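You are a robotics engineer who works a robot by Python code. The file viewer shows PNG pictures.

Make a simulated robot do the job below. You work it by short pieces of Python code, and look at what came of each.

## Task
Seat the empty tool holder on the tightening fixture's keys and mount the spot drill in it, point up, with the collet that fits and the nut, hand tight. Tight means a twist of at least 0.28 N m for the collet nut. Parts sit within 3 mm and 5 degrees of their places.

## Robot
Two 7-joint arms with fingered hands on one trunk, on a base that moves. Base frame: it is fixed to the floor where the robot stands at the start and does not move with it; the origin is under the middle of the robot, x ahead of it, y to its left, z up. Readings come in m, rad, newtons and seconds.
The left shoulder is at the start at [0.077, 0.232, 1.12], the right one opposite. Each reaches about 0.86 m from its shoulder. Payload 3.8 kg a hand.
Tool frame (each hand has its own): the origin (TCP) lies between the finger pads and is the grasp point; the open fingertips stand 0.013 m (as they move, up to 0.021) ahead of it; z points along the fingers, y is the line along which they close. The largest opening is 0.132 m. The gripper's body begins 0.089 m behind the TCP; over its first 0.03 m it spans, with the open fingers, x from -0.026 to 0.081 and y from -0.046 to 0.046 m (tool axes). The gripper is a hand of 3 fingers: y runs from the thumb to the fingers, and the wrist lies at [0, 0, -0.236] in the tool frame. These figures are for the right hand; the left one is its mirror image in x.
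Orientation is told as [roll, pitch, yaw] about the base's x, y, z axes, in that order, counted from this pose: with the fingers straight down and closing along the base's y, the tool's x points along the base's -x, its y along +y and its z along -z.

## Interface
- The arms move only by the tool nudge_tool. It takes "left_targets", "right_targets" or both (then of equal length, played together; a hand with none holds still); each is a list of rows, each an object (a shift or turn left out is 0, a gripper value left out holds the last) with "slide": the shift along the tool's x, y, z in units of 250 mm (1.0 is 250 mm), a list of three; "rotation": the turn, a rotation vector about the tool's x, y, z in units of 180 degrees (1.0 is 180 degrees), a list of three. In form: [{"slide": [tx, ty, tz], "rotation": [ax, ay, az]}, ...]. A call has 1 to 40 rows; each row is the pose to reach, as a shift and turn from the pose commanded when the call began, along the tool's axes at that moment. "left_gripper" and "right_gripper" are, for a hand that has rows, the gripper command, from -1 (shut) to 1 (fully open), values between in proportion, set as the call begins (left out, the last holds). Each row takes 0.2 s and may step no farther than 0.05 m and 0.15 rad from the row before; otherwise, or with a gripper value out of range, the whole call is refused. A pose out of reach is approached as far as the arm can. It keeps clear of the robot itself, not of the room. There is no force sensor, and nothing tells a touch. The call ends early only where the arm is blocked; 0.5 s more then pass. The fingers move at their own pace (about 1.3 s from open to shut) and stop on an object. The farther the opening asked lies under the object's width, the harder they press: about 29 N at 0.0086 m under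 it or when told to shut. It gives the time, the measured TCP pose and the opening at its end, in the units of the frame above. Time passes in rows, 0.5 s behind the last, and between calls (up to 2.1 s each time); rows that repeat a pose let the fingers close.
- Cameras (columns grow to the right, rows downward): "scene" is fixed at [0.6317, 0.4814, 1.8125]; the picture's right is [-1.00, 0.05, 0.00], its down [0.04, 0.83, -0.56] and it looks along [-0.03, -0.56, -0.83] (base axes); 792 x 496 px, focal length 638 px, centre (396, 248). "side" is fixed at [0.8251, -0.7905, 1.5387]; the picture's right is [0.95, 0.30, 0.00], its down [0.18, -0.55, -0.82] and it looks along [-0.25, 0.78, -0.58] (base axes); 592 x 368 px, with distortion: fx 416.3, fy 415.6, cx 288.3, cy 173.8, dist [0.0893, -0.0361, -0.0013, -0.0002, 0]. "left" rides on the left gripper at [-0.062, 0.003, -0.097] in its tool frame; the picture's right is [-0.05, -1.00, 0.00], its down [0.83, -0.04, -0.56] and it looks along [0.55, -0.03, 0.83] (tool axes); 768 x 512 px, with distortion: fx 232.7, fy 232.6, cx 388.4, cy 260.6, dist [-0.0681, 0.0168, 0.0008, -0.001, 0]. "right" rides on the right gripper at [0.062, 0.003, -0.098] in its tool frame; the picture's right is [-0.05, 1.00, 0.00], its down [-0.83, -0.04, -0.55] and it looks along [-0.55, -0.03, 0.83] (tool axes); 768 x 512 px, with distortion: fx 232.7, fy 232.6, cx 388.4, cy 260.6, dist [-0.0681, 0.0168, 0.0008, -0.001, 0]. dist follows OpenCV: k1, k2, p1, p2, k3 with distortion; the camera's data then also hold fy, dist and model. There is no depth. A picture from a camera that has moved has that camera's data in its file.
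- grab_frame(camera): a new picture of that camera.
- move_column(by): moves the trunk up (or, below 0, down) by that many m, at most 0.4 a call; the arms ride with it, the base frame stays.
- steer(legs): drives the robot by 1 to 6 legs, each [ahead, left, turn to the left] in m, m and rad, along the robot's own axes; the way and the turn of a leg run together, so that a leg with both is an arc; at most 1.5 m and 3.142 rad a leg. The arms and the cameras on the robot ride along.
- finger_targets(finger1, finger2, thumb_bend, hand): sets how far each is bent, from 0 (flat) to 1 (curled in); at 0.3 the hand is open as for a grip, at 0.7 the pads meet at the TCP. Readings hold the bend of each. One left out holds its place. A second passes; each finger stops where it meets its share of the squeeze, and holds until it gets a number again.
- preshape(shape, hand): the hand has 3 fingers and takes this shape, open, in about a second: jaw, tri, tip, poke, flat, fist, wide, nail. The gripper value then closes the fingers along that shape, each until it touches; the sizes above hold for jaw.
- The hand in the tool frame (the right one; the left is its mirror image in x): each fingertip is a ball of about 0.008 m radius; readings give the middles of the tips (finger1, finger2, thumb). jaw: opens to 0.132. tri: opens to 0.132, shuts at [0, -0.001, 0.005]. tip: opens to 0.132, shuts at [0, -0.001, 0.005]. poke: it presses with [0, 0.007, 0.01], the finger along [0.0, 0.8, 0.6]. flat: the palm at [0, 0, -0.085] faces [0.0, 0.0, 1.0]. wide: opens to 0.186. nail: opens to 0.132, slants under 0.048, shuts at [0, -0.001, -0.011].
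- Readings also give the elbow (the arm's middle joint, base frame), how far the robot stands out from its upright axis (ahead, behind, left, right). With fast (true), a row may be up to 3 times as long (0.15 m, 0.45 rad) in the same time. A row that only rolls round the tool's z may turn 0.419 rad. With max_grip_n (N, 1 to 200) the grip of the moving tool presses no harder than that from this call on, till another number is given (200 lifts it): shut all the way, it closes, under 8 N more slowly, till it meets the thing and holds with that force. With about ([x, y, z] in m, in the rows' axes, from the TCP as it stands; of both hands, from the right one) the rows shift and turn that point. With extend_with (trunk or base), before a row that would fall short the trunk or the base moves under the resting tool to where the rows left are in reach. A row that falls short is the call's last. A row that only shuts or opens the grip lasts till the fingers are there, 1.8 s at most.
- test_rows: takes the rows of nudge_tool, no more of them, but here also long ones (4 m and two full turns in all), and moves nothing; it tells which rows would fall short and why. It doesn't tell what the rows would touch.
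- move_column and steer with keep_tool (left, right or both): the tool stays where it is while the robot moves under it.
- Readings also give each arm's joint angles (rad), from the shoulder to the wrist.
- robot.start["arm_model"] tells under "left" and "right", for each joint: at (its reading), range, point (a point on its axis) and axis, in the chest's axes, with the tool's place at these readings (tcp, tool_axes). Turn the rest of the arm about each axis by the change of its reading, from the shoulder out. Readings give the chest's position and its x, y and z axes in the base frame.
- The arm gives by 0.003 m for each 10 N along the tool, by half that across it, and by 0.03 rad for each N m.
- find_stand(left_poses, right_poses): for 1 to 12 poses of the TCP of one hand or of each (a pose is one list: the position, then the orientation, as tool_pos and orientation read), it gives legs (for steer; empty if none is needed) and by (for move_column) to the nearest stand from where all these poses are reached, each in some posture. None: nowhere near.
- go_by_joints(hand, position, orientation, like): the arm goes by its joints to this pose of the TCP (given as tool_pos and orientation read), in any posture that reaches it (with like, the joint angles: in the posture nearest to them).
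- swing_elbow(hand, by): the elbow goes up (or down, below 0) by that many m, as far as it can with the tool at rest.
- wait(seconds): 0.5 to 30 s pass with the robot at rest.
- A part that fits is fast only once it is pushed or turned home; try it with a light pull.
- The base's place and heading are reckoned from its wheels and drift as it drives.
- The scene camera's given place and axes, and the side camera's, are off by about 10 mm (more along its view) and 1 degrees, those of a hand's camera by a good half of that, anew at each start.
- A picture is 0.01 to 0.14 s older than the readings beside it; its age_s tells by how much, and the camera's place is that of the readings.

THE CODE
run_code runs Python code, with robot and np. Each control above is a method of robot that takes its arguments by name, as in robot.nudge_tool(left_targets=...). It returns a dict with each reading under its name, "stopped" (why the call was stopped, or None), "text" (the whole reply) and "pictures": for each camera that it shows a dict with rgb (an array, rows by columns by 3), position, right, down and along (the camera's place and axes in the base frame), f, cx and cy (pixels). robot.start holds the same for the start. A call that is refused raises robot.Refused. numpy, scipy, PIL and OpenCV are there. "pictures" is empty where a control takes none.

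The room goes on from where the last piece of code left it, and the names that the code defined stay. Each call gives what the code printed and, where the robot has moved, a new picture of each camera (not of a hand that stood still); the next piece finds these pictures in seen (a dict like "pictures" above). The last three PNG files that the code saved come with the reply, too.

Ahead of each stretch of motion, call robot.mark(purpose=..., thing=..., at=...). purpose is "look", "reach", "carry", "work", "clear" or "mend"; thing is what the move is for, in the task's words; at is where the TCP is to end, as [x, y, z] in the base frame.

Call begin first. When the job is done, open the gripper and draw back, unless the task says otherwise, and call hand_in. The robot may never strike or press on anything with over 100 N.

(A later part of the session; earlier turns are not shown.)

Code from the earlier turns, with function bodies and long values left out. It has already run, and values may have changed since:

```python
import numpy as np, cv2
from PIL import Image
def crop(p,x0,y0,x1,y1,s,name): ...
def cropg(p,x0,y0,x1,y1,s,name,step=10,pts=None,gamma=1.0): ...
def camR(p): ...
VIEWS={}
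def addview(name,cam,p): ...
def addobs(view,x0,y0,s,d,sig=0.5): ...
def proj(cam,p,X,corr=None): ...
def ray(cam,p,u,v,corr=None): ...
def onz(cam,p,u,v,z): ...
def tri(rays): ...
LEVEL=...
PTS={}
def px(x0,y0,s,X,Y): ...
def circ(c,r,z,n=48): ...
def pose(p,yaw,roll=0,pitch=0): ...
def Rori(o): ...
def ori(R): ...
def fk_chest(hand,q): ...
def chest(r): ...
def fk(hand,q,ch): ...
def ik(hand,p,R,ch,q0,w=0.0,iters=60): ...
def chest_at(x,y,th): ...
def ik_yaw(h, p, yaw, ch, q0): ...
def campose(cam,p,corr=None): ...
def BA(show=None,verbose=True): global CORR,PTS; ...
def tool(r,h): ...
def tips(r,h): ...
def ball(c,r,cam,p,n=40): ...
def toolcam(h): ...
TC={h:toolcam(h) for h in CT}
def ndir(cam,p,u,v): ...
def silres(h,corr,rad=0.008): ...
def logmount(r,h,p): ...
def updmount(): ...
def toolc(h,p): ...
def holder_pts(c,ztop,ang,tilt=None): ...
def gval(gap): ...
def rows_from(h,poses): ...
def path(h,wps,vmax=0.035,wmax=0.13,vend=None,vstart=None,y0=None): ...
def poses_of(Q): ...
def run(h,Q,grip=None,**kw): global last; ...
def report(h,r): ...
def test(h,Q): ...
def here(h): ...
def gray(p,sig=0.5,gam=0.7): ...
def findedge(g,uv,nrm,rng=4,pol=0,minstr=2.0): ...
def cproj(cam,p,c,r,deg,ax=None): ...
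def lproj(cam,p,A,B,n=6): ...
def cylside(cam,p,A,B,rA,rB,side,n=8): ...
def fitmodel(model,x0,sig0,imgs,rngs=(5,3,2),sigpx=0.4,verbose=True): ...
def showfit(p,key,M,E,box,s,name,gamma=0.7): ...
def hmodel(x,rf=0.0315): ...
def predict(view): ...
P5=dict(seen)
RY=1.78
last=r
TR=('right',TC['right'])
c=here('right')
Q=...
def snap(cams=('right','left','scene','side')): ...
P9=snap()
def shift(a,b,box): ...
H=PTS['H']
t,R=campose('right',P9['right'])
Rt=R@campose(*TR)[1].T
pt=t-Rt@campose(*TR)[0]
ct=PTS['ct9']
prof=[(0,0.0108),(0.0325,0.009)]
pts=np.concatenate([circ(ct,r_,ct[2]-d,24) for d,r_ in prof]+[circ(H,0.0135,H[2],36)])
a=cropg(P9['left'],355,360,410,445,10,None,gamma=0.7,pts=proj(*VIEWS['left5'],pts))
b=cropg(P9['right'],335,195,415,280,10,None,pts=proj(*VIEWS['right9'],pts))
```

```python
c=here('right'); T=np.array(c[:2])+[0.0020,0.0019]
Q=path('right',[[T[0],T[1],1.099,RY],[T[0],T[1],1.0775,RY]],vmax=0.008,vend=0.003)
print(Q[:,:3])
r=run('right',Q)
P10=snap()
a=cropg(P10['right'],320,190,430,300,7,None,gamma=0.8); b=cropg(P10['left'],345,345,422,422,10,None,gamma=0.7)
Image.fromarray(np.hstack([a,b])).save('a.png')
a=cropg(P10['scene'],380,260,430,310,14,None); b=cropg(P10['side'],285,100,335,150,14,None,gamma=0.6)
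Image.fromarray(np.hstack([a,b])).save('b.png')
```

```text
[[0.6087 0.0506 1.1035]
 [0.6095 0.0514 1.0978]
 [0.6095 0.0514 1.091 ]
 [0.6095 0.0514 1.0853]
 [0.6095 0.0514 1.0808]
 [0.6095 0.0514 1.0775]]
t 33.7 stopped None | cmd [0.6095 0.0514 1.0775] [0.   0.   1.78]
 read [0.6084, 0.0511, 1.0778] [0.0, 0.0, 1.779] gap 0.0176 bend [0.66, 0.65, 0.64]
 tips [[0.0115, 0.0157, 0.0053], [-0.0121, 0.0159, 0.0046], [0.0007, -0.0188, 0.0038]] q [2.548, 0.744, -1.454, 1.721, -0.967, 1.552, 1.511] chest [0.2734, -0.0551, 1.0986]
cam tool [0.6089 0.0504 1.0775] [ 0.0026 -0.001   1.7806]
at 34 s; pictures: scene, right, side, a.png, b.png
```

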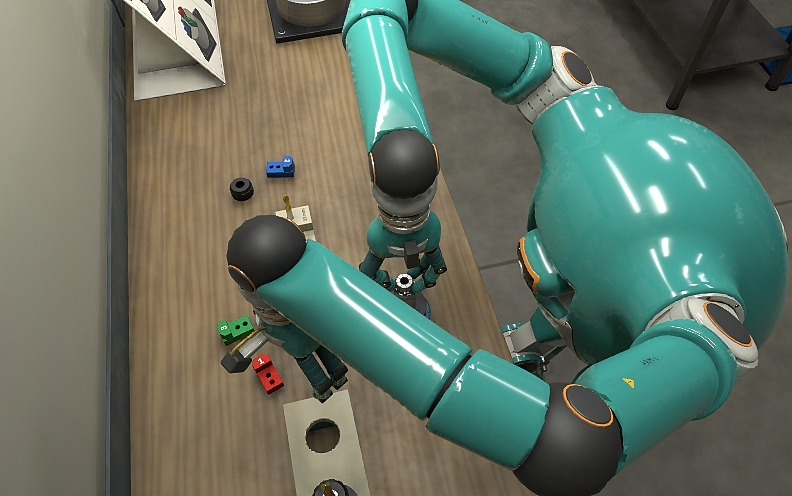

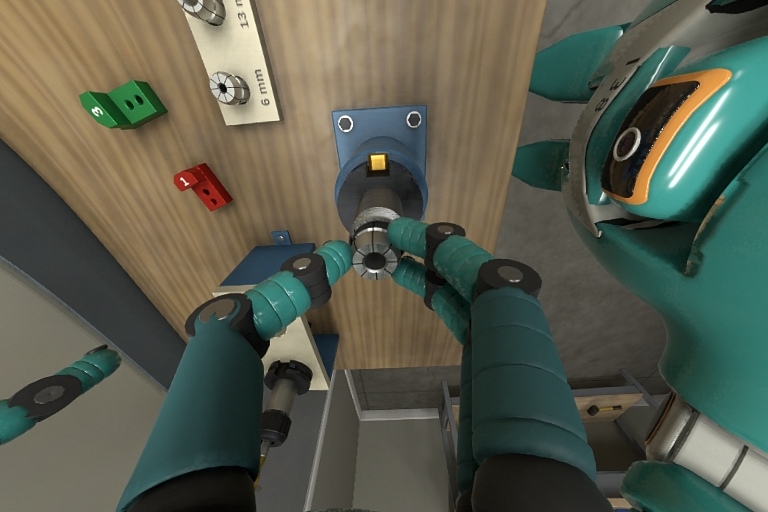

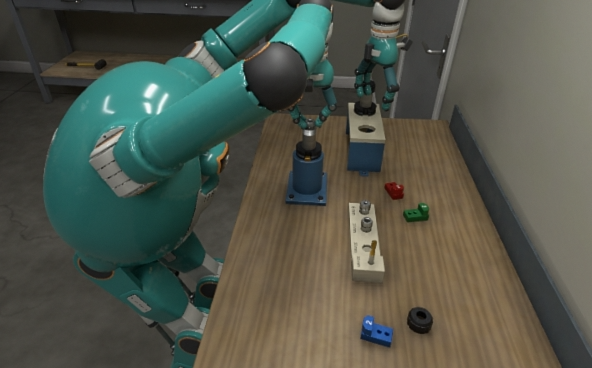

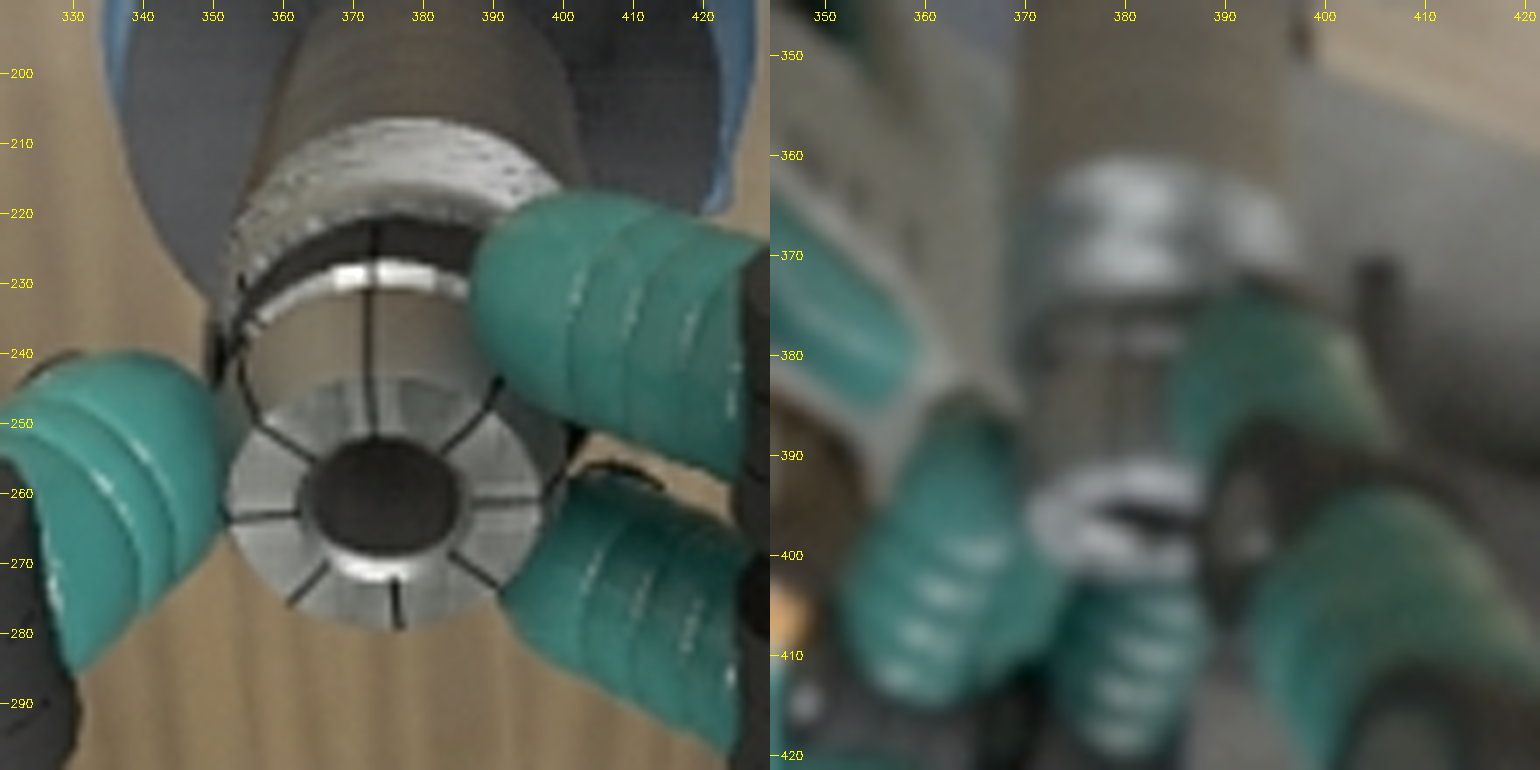

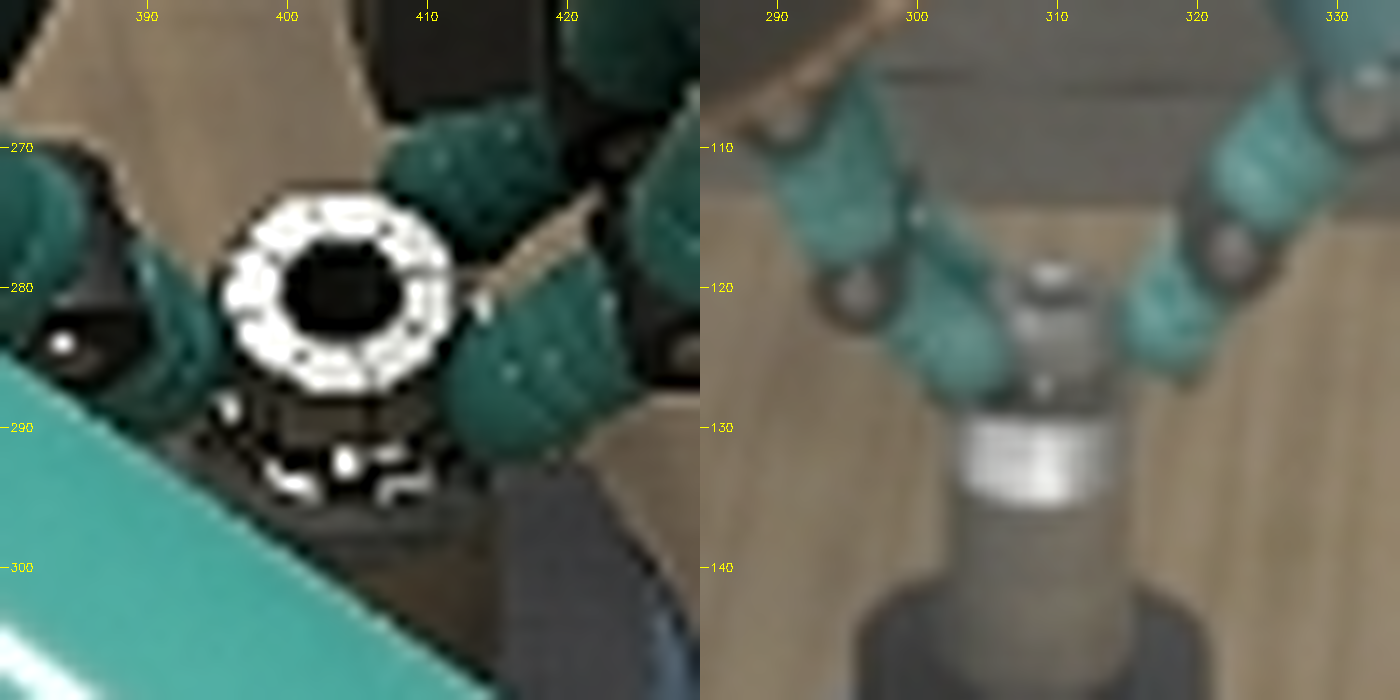

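```python
DT=PTS['dtip']
print('hole',onz(*VIEWS['right6'],*px(325,75,9,430,366),0.9143),'tip',DT)
G=DT[:2]-(Rori([0,0,RY])@np.array([-0.006,-0.0005,0]))[:2]+[0.0005,0.0005]
c=here('right')
robot.mark(purpose='clear',thing='10 mm collet',at=[float(c[0]),float(c[1]),1.105])
Qa=path('right',[[c[0],c[1],1.10,RY],[c[0]+0.04,c[1]-0.047,1.112,RY],[G[0]-0.035,G[1]+0.042,1.06,RY],[G[0]-0.001,G[1]+0.001,1.005,RY],[G[0],G[1],0.975,RY],[G[0],G[1],0.9385,RY]],vmax=0.035,vstart=0.008,vend=0.006)
print(Qa[:,:3]); test('right',Qa)
r=run('right',[c],grip=gval(0.042))
P11=snap()
a=cropg(P11['right'],320,190,430,300,7,None,gamma=0.8); b=cropg(P11['left'],345,345,422,422,10,None,gamma=0.7)
Image.fromarray(np.hstack([a,b])).save('a.png')
a=cropg(P11['scene'],380,260,430,310,14,None); b=cropg(P11['side'],285,100,335,150,14,None,gamma=0.6)
Image.fromarray(np.hstack([a,b])).save('b.png')
```

```text
hole [ 0.8023 -0.1845  0.9143] tip [ 0.8024 -0.1847  0.9757]
[[ 0.6095  0.0514  1.09  ]
 [ 0.6159  0.0439  1.106 ]
 [ 0.636   0.0205  1.1109]
 [ 0.6573 -0.0052  1.1117]
 [ 0.6781 -0.0313  1.1084]
 [ 0.6982 -0.0573  1.1022]
 [ 0.7179 -0.083   1.0934]
 [ 0.7372 -0.1081  1.0826]
 [ 0.7562 -0.1325  1.0697]
 [ 0.7749 -0.1557  1.0544]
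 [ 0.7917 -0.1762  1.034 ]
 [ 0.8024 -0.1889  1.0076]
 [ 0.8036 -0.1901  0.9817]
 [ 0.8037 -0.1901  0.9615]
 [ 0.8037 -0.1901  0.9471]
 [ 0.8037 -0.1901  0.9385]]
16 rows: every row is in reach
right fingertips at the last pose, as now bent (base frame): [[0.792, -0.205, 0.933], [0.786, -0.182, 0.933], [0.822, -0.186, 0.934]]
t 34.8 stopped None | cmd [0.6095 0.0514 1.0775] [0.   0.   1.78]
 read [0.6101, 0.0503, 1.0779] [0.0, 0.0, 1.779] gap 0.0406 bend [0.57, 0.57, 0.58]
 tips [[0.0115, 0.0292, 0.0062], [-0.0121, 0.0295, 0.0059], [0.0005, -0.0305, 0.0038]] q [2.548, 0.744, -1.454, 1.717, -0.967, 1.552, 1.51] chest [0.2735, -0.055, 1.0985]
cam tool [0.6086 0.0507 1.0777] [ 0.0018 -0.0028  1.7803]
at 35 s; pictures: scene, right, side, a.png, b.png
```

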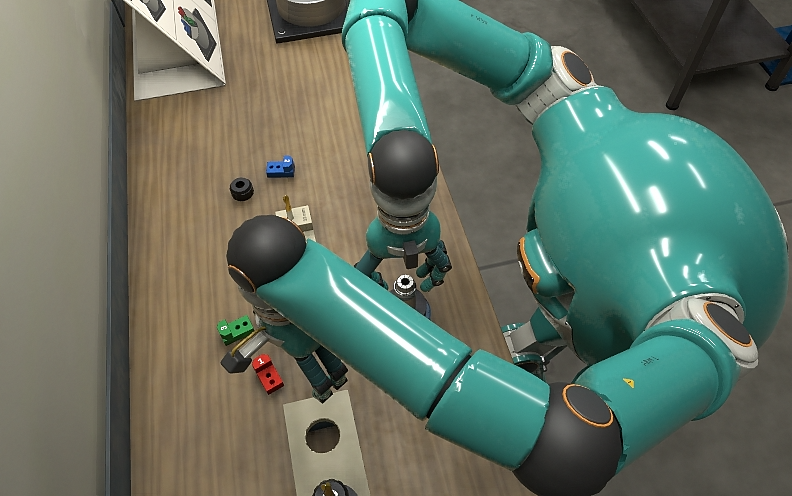

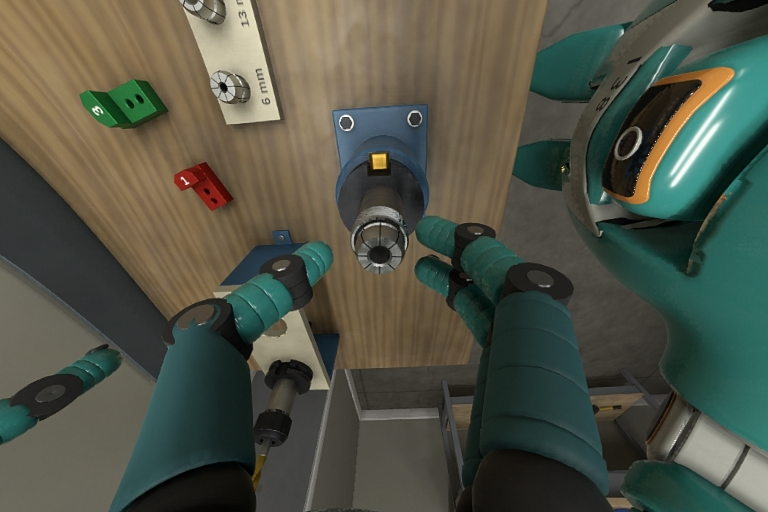

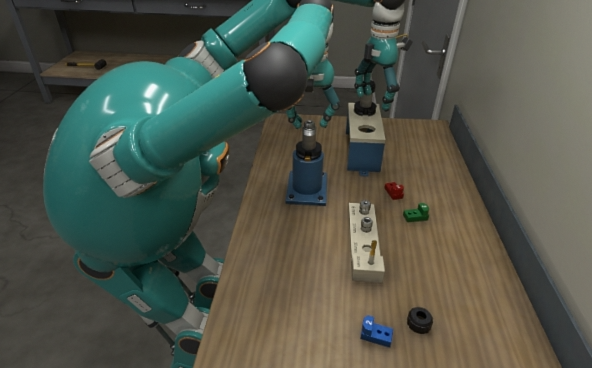

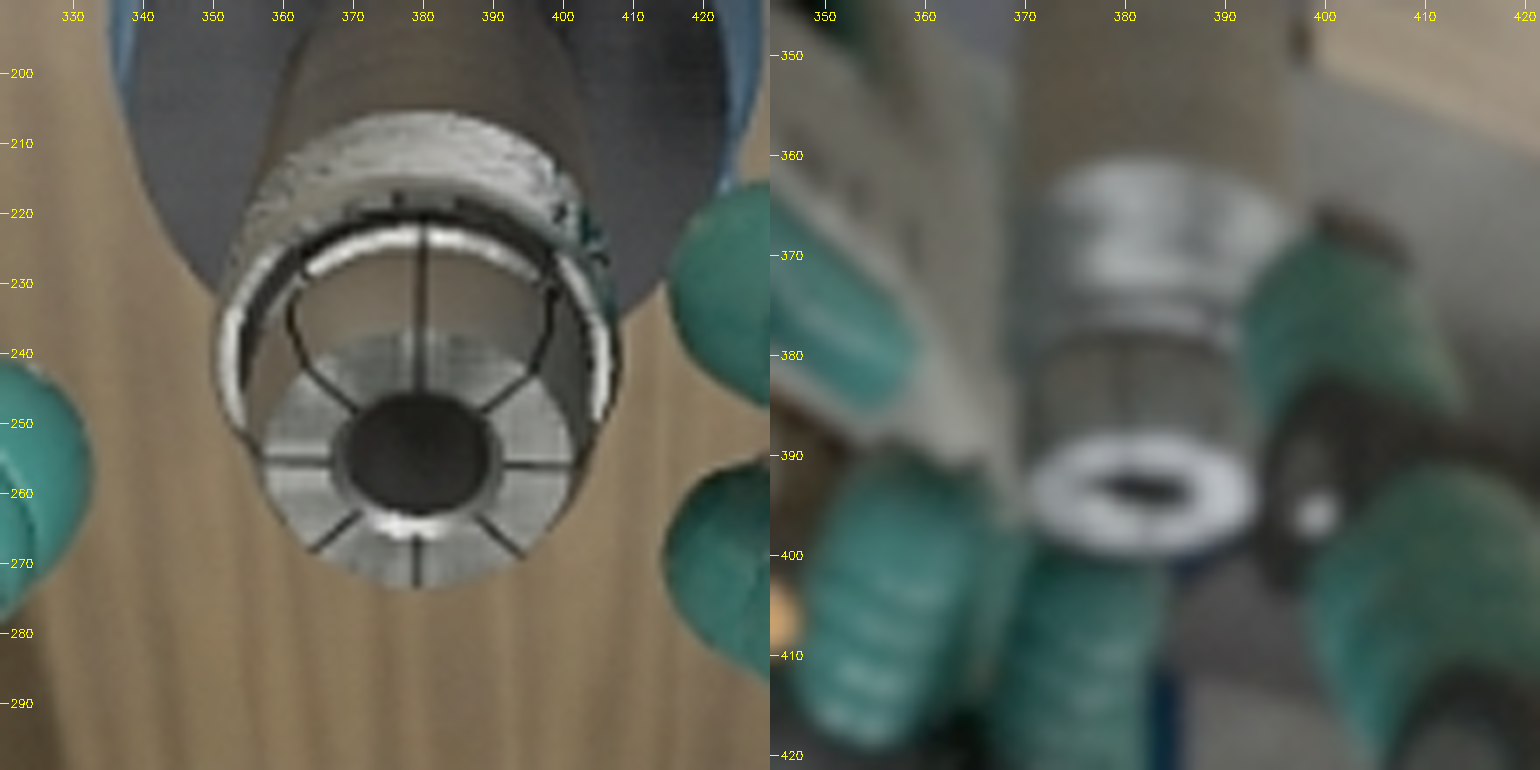

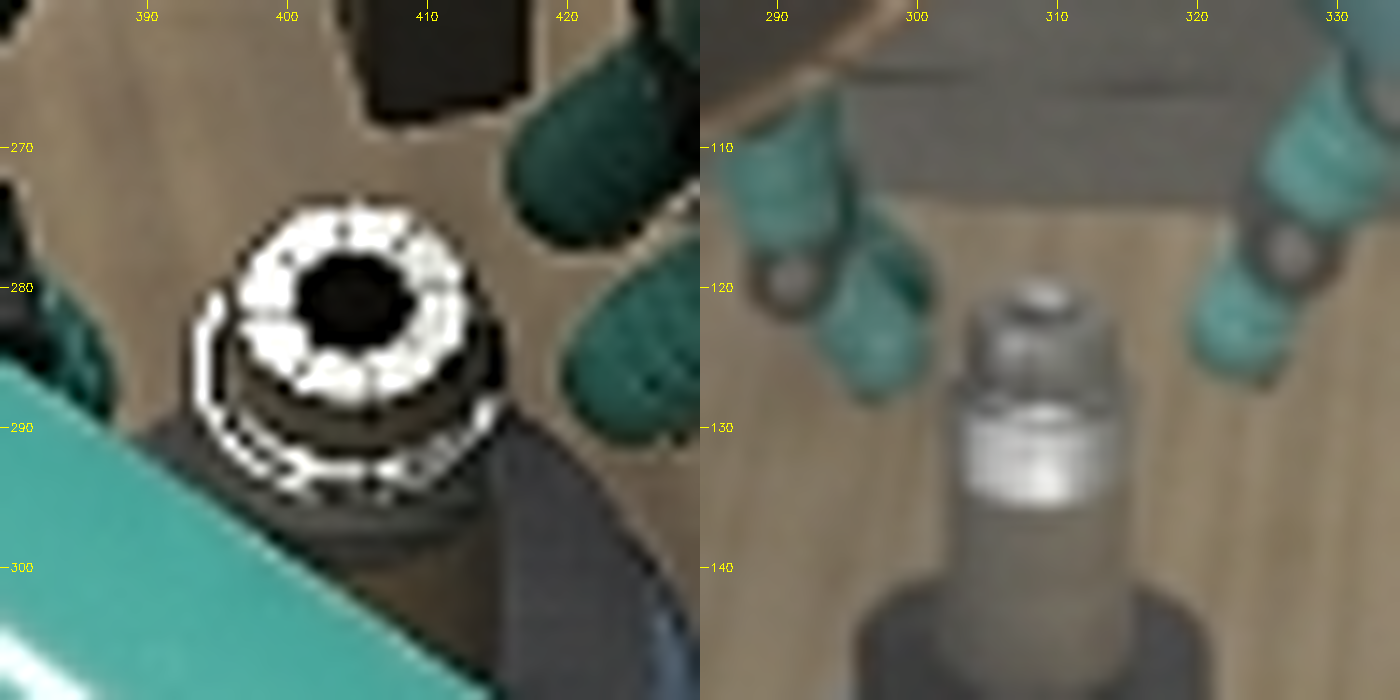

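```python
robot.mark(purpose='reach',thing='spot drill',at=[float(G[0]),float(G[1]),0.9385])
r=run('right',Qa,grip=gval(0.03))
P12=snap(('right','scene','side','left'))
pts=np.concatenate([ball(np.array(c),0.008,*TR) for c in last['right_fingertips']])
cropg(P12['right'],300,200,460,360,7,'a.png',gamma=0.8,pts=pts)
cropg(P11['right'],325,95,440,185,8,'b.png')
```

```text
t 38.4 stopped None | cmd [ 0.8037 -0.1901  0.9385] [0.   0.   1.78]
 read [0.8057, -0.1903, 0.9383] [0.002, 0.0, 1.779] gap 0.0303 bend [0.61, 0.61, 0.61]
 tips [[0.0125, 0.0228, 0.0057], [-0.0118, 0.0234, 0.0049], [0.0002, -0.0245, 0.0039]] q [2.126, 1.299, -1.604, 1.719, -1.29, 1.449, 0.845] chest [0.2729, -0.0543, 1.0996]
cam tool [ 0.8056 -0.1908  0.937 ] [0.0037 0.     1.78  ]
at 38 s; pictures: scene, right, side, a.png, b.png
```

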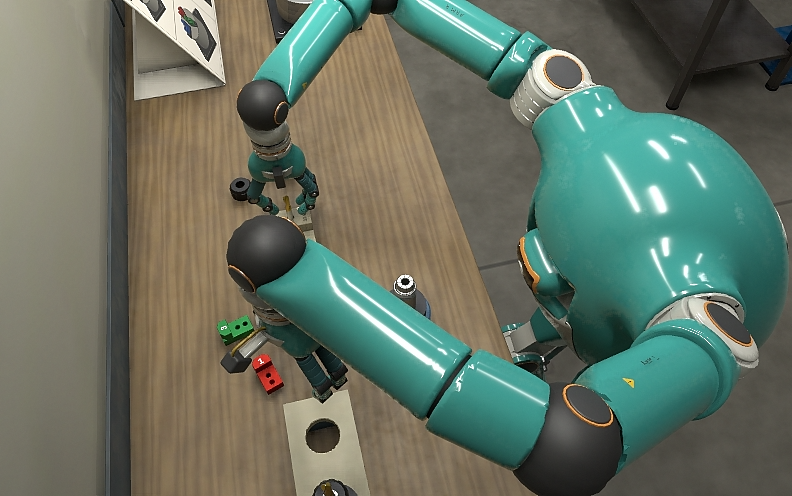

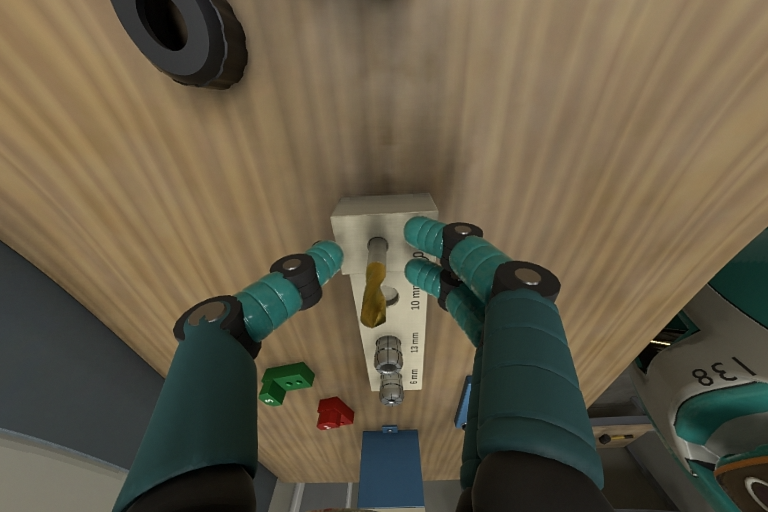

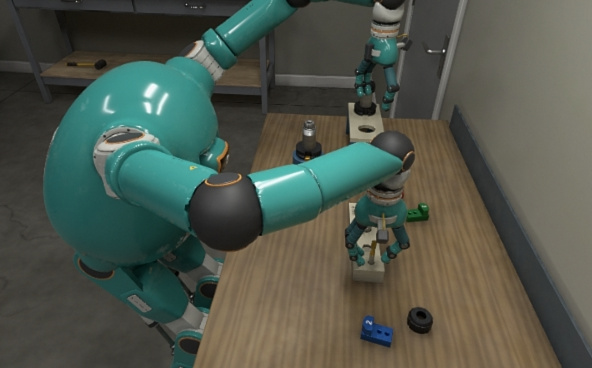

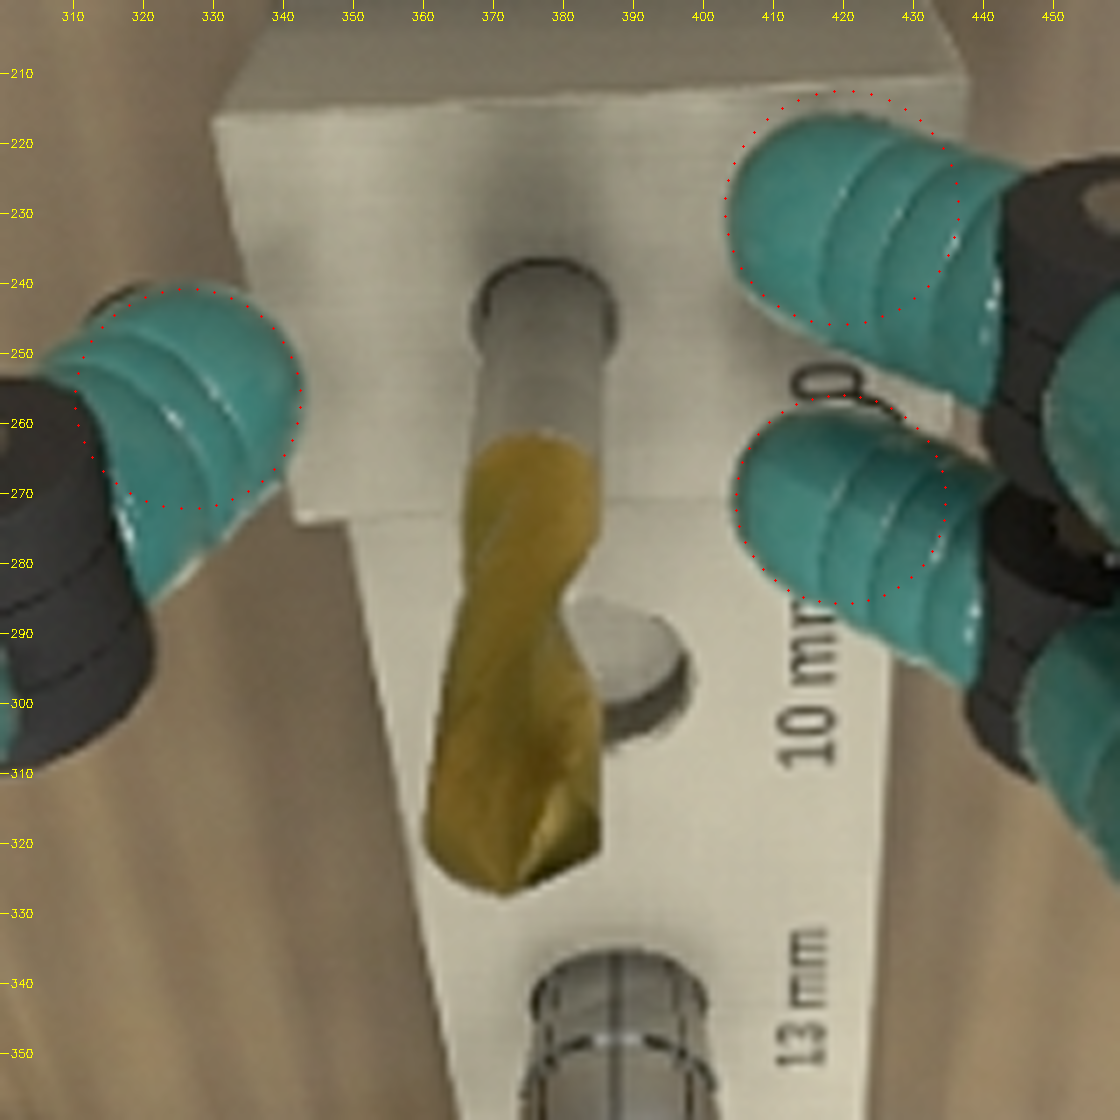

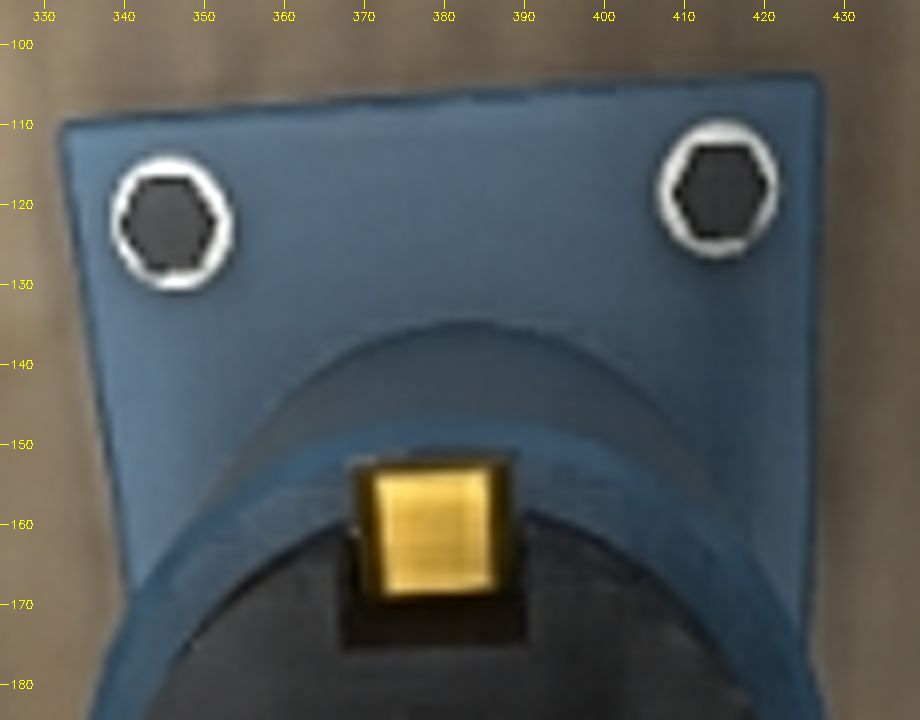

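```python
addview('right11','right',P11['right']); addview('right12','right',P12['right']); addview('scene11','scene',P11['scene']); addview('side11','side',P11['side'])
addobs('right11',325,95,8,dict(pFR=(60,125),pNR=(820,76),bFR=(169,225),bNR=(720,191),keyR=(435,532)),0.4)
addobs('right11',320,190,7,dict(CT=(418,463)),0.3); addobs('scene11',380,260,14,dict(CT=(354,302)),0.3); addobs('side11',285,100,14,dict(CT=(345,302)),0.6)
addobs('left5',345,345,10,dict(CT=(1142-770,496)),0.5)
addobs('right12',300,200,7,dict(kFR=(213,120),kNR=(968,76),kFL=(297,524),dtip=(505,890),dh=(546,321)),0.4)
addobs('right6',325,75,9,dict(dh=(428,365)),0.6); LEVEL[3].append('dh')
updmount(); BA(['H','CT','bore','dh','dtip','nut'])
def toolBA(view):
    cam,p=VIEWS[view]; t,R=campose(cam,p); tc,Rc=campose(cam,TC[cam]); Rt=R@Rc.T; return t-Rt@tc,Rt
pt,Rt=toolBA('right12'); print('tool',pt,ori(Rt)); print('hole',Rt.T@(PTS['dh']-pt),'tip',Rt.T@(PTS['dtip']-pt))
print(toolBA('right11')[0],ori(toolBA('right11')[1]))
cropg(P12['right'],100,0,260,100,8,'a.png',gamma=0.5,pts=predict('right12'))
```

```text
scene [ 0.0084  0.0063 -0.0149 -0.0042 -0.0197 -0.0152] [0.0018 0.0021 0.0018 0.002  0.0019 0.002 ]
side [-0.0007 -0.0044  0.0082 -0.0002 -0.0016 -0.0027] [0.0027 0.0032 0.0021 0.0031 0.0026 0.0023]
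left [-0.0025  0.0001  0.0087 -0.0018  0.0018  0.0039] [0.0003 0.0003 0.0004 0.002  0.0016 0.0016]
right [ 0.0056 -0.0016  0.0009  0.0028  0.0103 -0.0047] [0.0004 0.0003 0.0004 0.0015 0.0017 0.0015]
drift [-0.0015  0.0026  0.003 ]
CT [0.607  0.0494 1.0759] [0.4 0.5 0.6]
H [0.6075 0.0493 1.0631] [0.5 0.7 0.7]
bore [0.6069 0.0489 0.9901] [0.5 0.6 0.8]
dh [ 0.8028 -0.1848  0.9138] [0.5 0.5 0.7]
dtip [ 0.8031 -0.1848  0.975 ] [0.4 0.4 0.5]
nut [ 0.9038 -0.2707  0.9058] [0.9 0.8 1.1]
scene0 rms 0.19 [] []
right0 rms 0.26 [ 0.1  0.2 -0.1 -0.2  0.8  0.8] []
left0 rms 0.27 [ 0.1  0.1  0.2 -0.5  0.6  0.3] []
side0 rms 0.2 [] []
left1 rms 0.24 [-0.1  0.1  0.2  0.2  0.7 -2.1] []
right1 rms 0.23 [-0.3 -0.1 -0.1  0.6 -1.1  0.7] [('pNR', array([ 0.9, -0.2])), ('dtip', array([0.1, 0.9]))]
left2 rms 0.63 [-0.4 -0.5 -0.2  3.1 -1.8  0.7] [('keyR', array([-0.7,  1.9]))]
left3 rms 0.16 [-0.5 -0.5 -0.1  0.5  0.6 -2.1] []
left5 rms 0.42 [-0.3  0.5 -0.2 -2.9 -1.6  0.1] [('ct9', array([1.7, 0.2]))]
scene5 rms 0.11 [] []
side5 rms 0.06 [] []
right6 rms 0.15 [-0.2 -0.1  0.6  0.7 -0.4  1.4] []
right7 rms 0.2 [-0.3 -0.5  0.1 -0.1  1.  -0.6] []
right9 rms 0.14 [ 0.5 -0.1 -0.  -0.1  0.6  0.6] []
scene9 rms 0.12 [] []
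right11 rms 0.06 [-0.5  0.   0.  -0.  -0.3  0.2] []
right12 rms 0.25 [ 1.1  0.7 -0.5 -0.7 -0.3 -0.1] []
scene11 rms 0.1 [] []
side11 rms 0.46 [] []
tool [ 0.8046 -0.1906  0.9378] [ 0.0027 -0.0002  1.7794]
hole [-0.006   0.0005  0.024 ] tip [-0.006   0.0004 -0.0372]
[0.6093 0.0508 1.0776] [ 0.001  -0.0024  1.7795]
at 38 s; pictures: a.png
```

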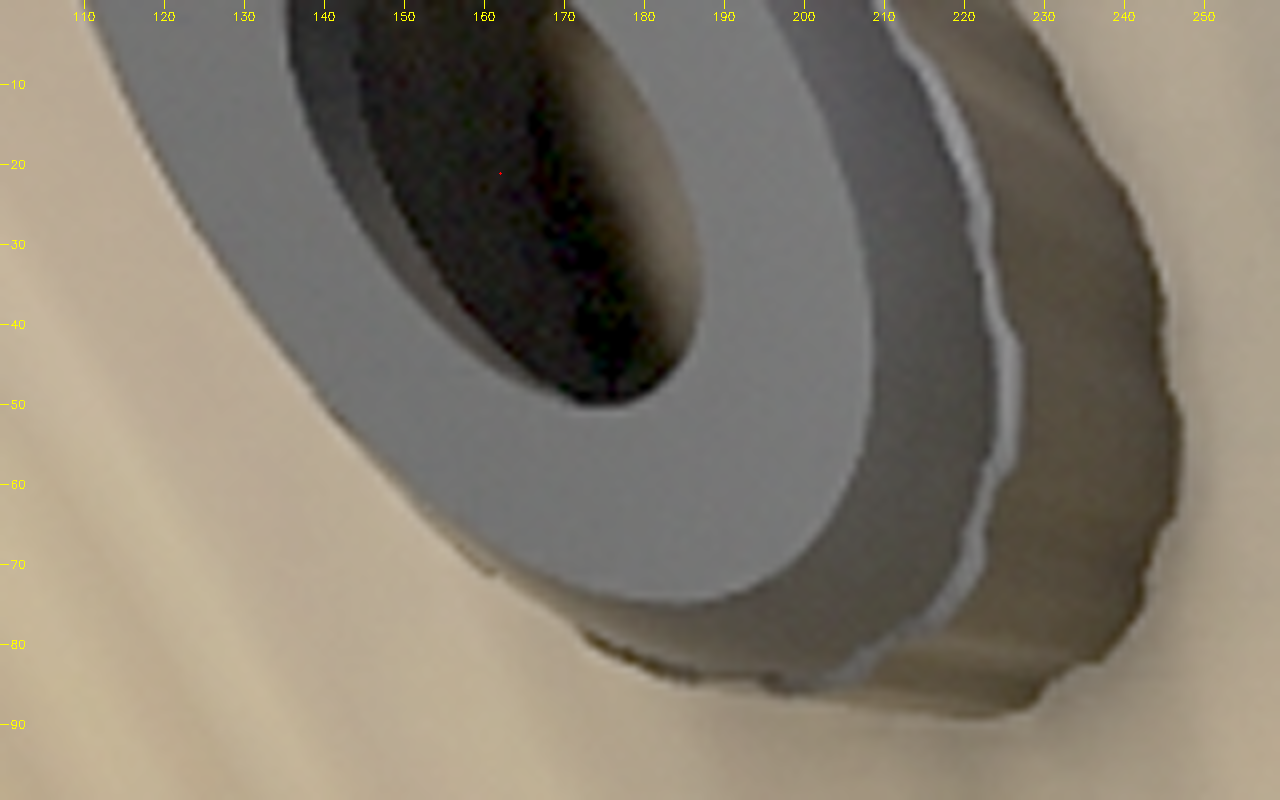

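```python
r=robot.finger_targets(hand='right',finger2=0.70,thumb_bend=0.712); last=r; report('right',r)
P13=snap(('right','scene','side'))
pts=np.concatenate([ball(np.array(c),0.008,*TR) for c in last['right_fingertips']])
cropg(P13['right'],300,200,460,360,7,'a.png',gamma=0.8,pts=pts)
```

```text
t 39.7 stopped None | cmd [ 0.8037 -0.1901  0.9385] [0.   0.   1.78]
 read [0.8057, -0.1903, 0.9388] [0.0, 0.0, 1.779] gap 0.0198 bend [0.61, 0.66, 0.69]
 tips [[0.0125, 0.0228, 0.0057], [-0.0116, 0.0138, 0.0074], [-0.0001, -0.0104, 0.0036]] q [2.128, 1.299, -1.602, 1.719, -1.29, 1.449, 0.843] chest [0.2728, -0.0543, 1.0996]
cam tool [ 0.8058 -0.1909  0.9375] [ 0.0025 -0.0001  1.7793]
at 40 s; pictures: scene, right, side, a.png
```

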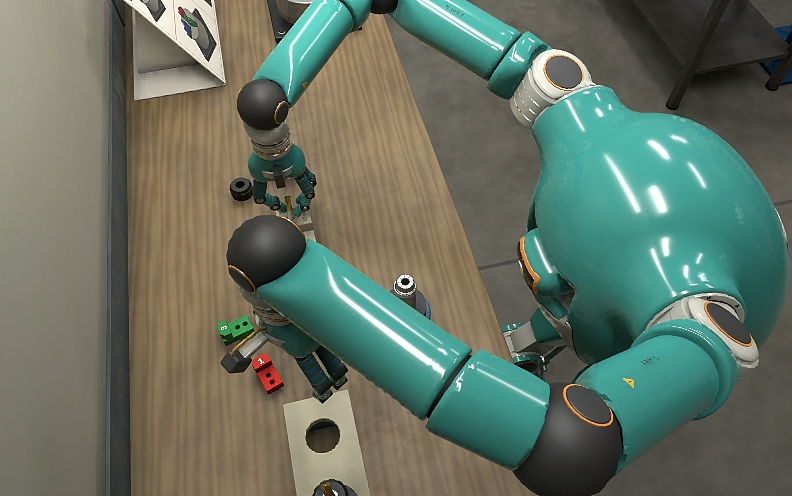

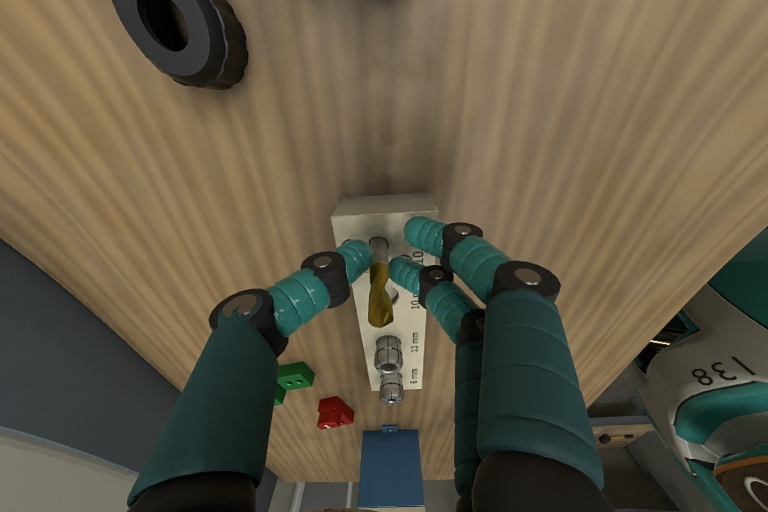

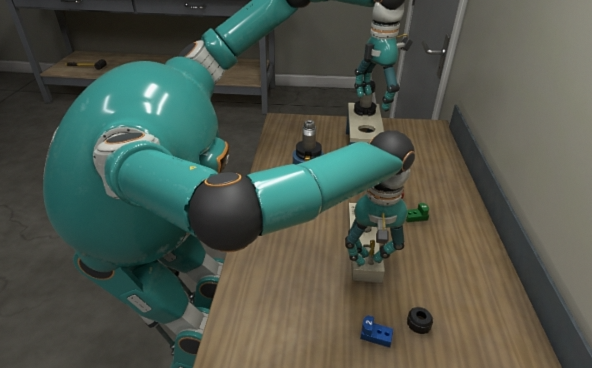

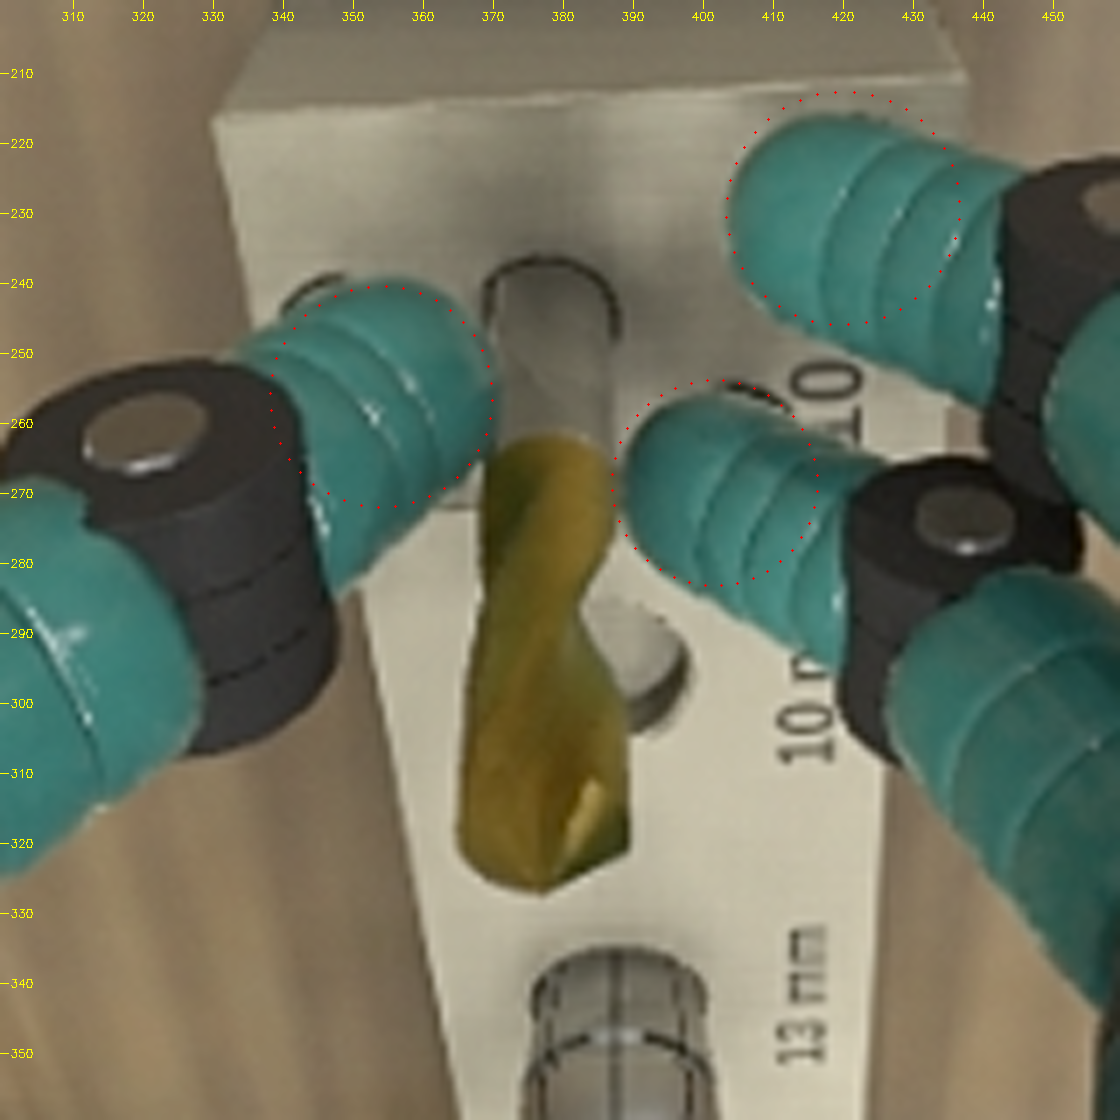

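```python
P13=snap(('right','scene','side'))
cropg(P13['right'],300,200,460,360,7,'a.png',gamma=0.8)
a=cropg(P13['scene'],260,175,320,235,12,None); b=cropg(P13['side'],340,225,400,285,12,None,gamma=0.6)
Image.fromarray(np.hstack([a,b])).save('b.png')
```

```text
cam tool [ 0.8058 -0.1909  0.9374] [ 0.0025 -0.0001  1.7793]
at 40 s; pictures: a.png, b.png
```

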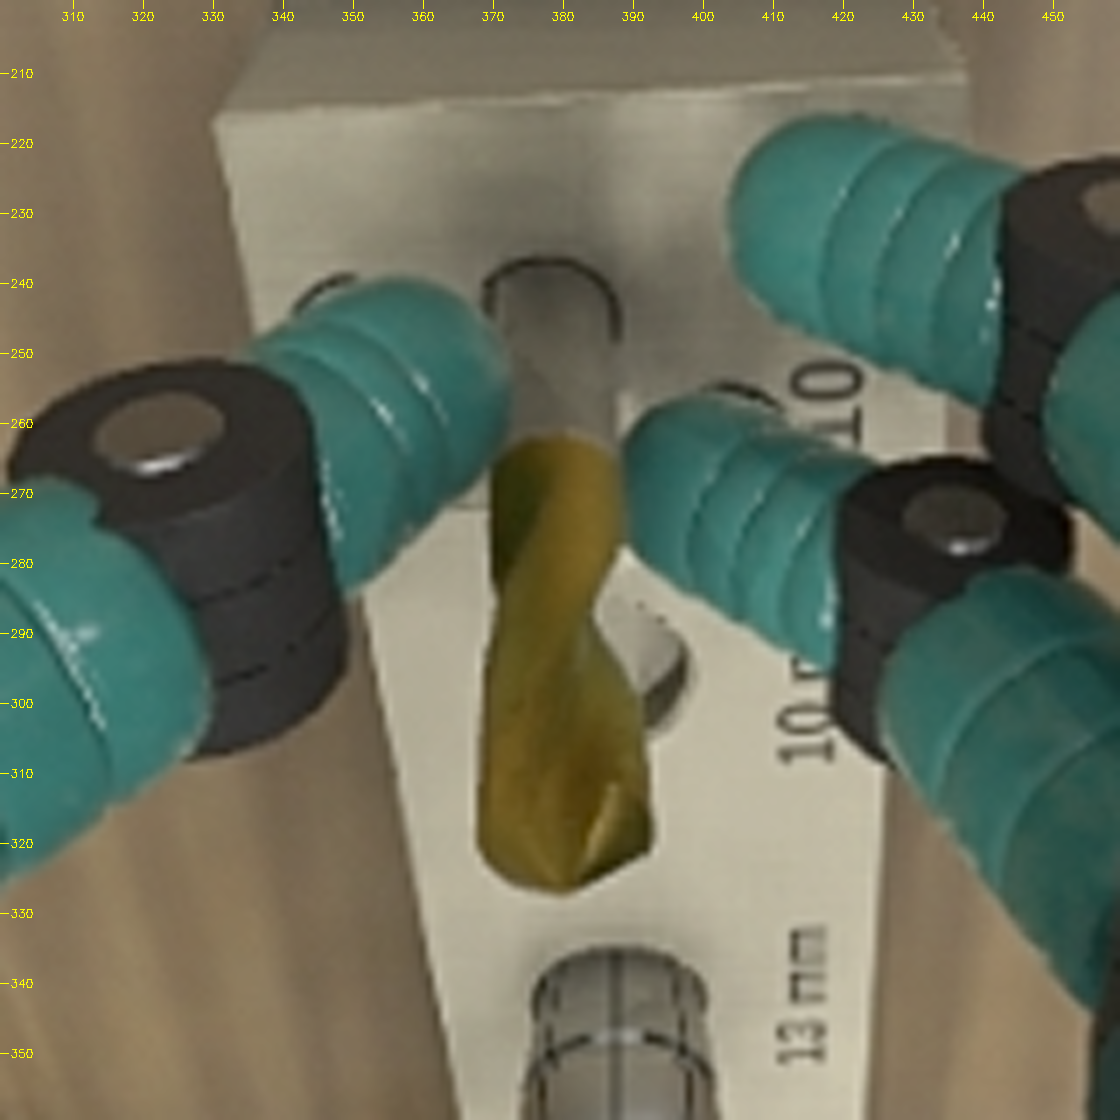

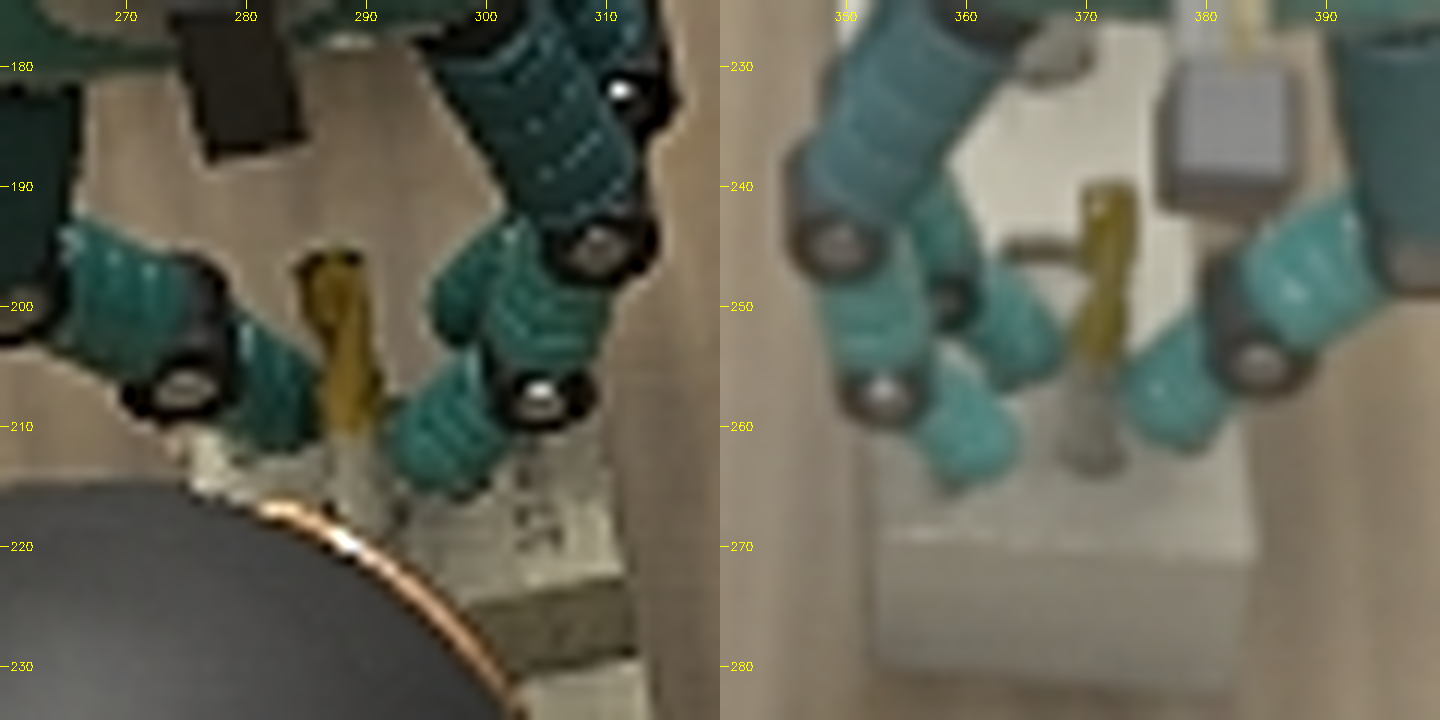

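```python
r=robot.wait(seconds=0.5); last=r; report('right',r); print(r['text'])
P13=snap(('right',))
pts=np.concatenate([ball(np.array(c),0.008,*TR) for c in last['right_fingertips']])
cropg(P13['right'],330,225,430,335,10,'a.png',gamma=0.8,pts=pts)
```

```text
t 40.2 stopped None | cmd [ 0.8037 -0.1901  0.9385] [0.   0.   1.78]
 read [0.8057, -0.1903, 0.9386] [0.0, 0.0, 1.779] gap 0.0179 bend [0.61, 0.67, 0.7]
 tips [[0.0125, 0.0228, 0.0057], [-0.0122, 0.0125, 0.0067], [0.0001, -0.0081, 0.0037]] q [2.126, 1.299, -1.604, 1.719, -1.29, 1.449, 0.843] chest [0.2728, -0.0543, 1.0996]
clock: 40.2
left_tool_pos: [0.7367, 0.1737, 1.0995]
left_orientation: [0.0, 0.003, 0.764]
left_finger_gap: 0.0698
left_shape: jaw
left_bend: [0.49, 0.49, 0.49]
left_fingertips: [[-0.0115, 0.0423, 0.005], [0.0117, 0.0433, 0.0045], [-0.0003, -0.0437, 0.004]]
left_joint angles: [2.539, 0.974, -1.721, 1.374, -0.988, 1.649, -0.143]
left_elbow: [0.4901, 0.3379, 1.2968]
right_tool_pos: [0.8057, -0.1903, 0.9386]
right_orientation: [0.0, 0.0, 1.779]
right_finger_gap: 0.0179
right_shape: fingers
right_bend: [0.61, 0.67, 0.7]
right_fingertips: [[0.0125, 0.0228, 0.0057], [-0.0122, 0.0125, 0.0067], [0.0001, -0.0081, 0.0037]]
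right_joint angles: [2.126, 1.299, -1.604, 1.719, -1.29, 1.449, 0.843]
right_elbow: [0.6348, -0.4308, 1.2031]
trunk travel left (down, up): [-0.4, 0.082]
robot x, y, heading: [0.2395, -0.064, 0.213]
stands out: [0.612, 0.28, 0.414, 0.523]
chest position: [0.2728, -0.0543, 1.0996]
chest axes: [[0.8936, 0.1927, -0.4054], [-0.2108, 0.9775, 0.0], [0.3962, 0.0855, 0.9142]]
cam tool [ 0.8058 -0.1909  0.9373] [ 0.0028 -0.0001  1.7794]
at 40 s; pictures: scene, side, a.png
```

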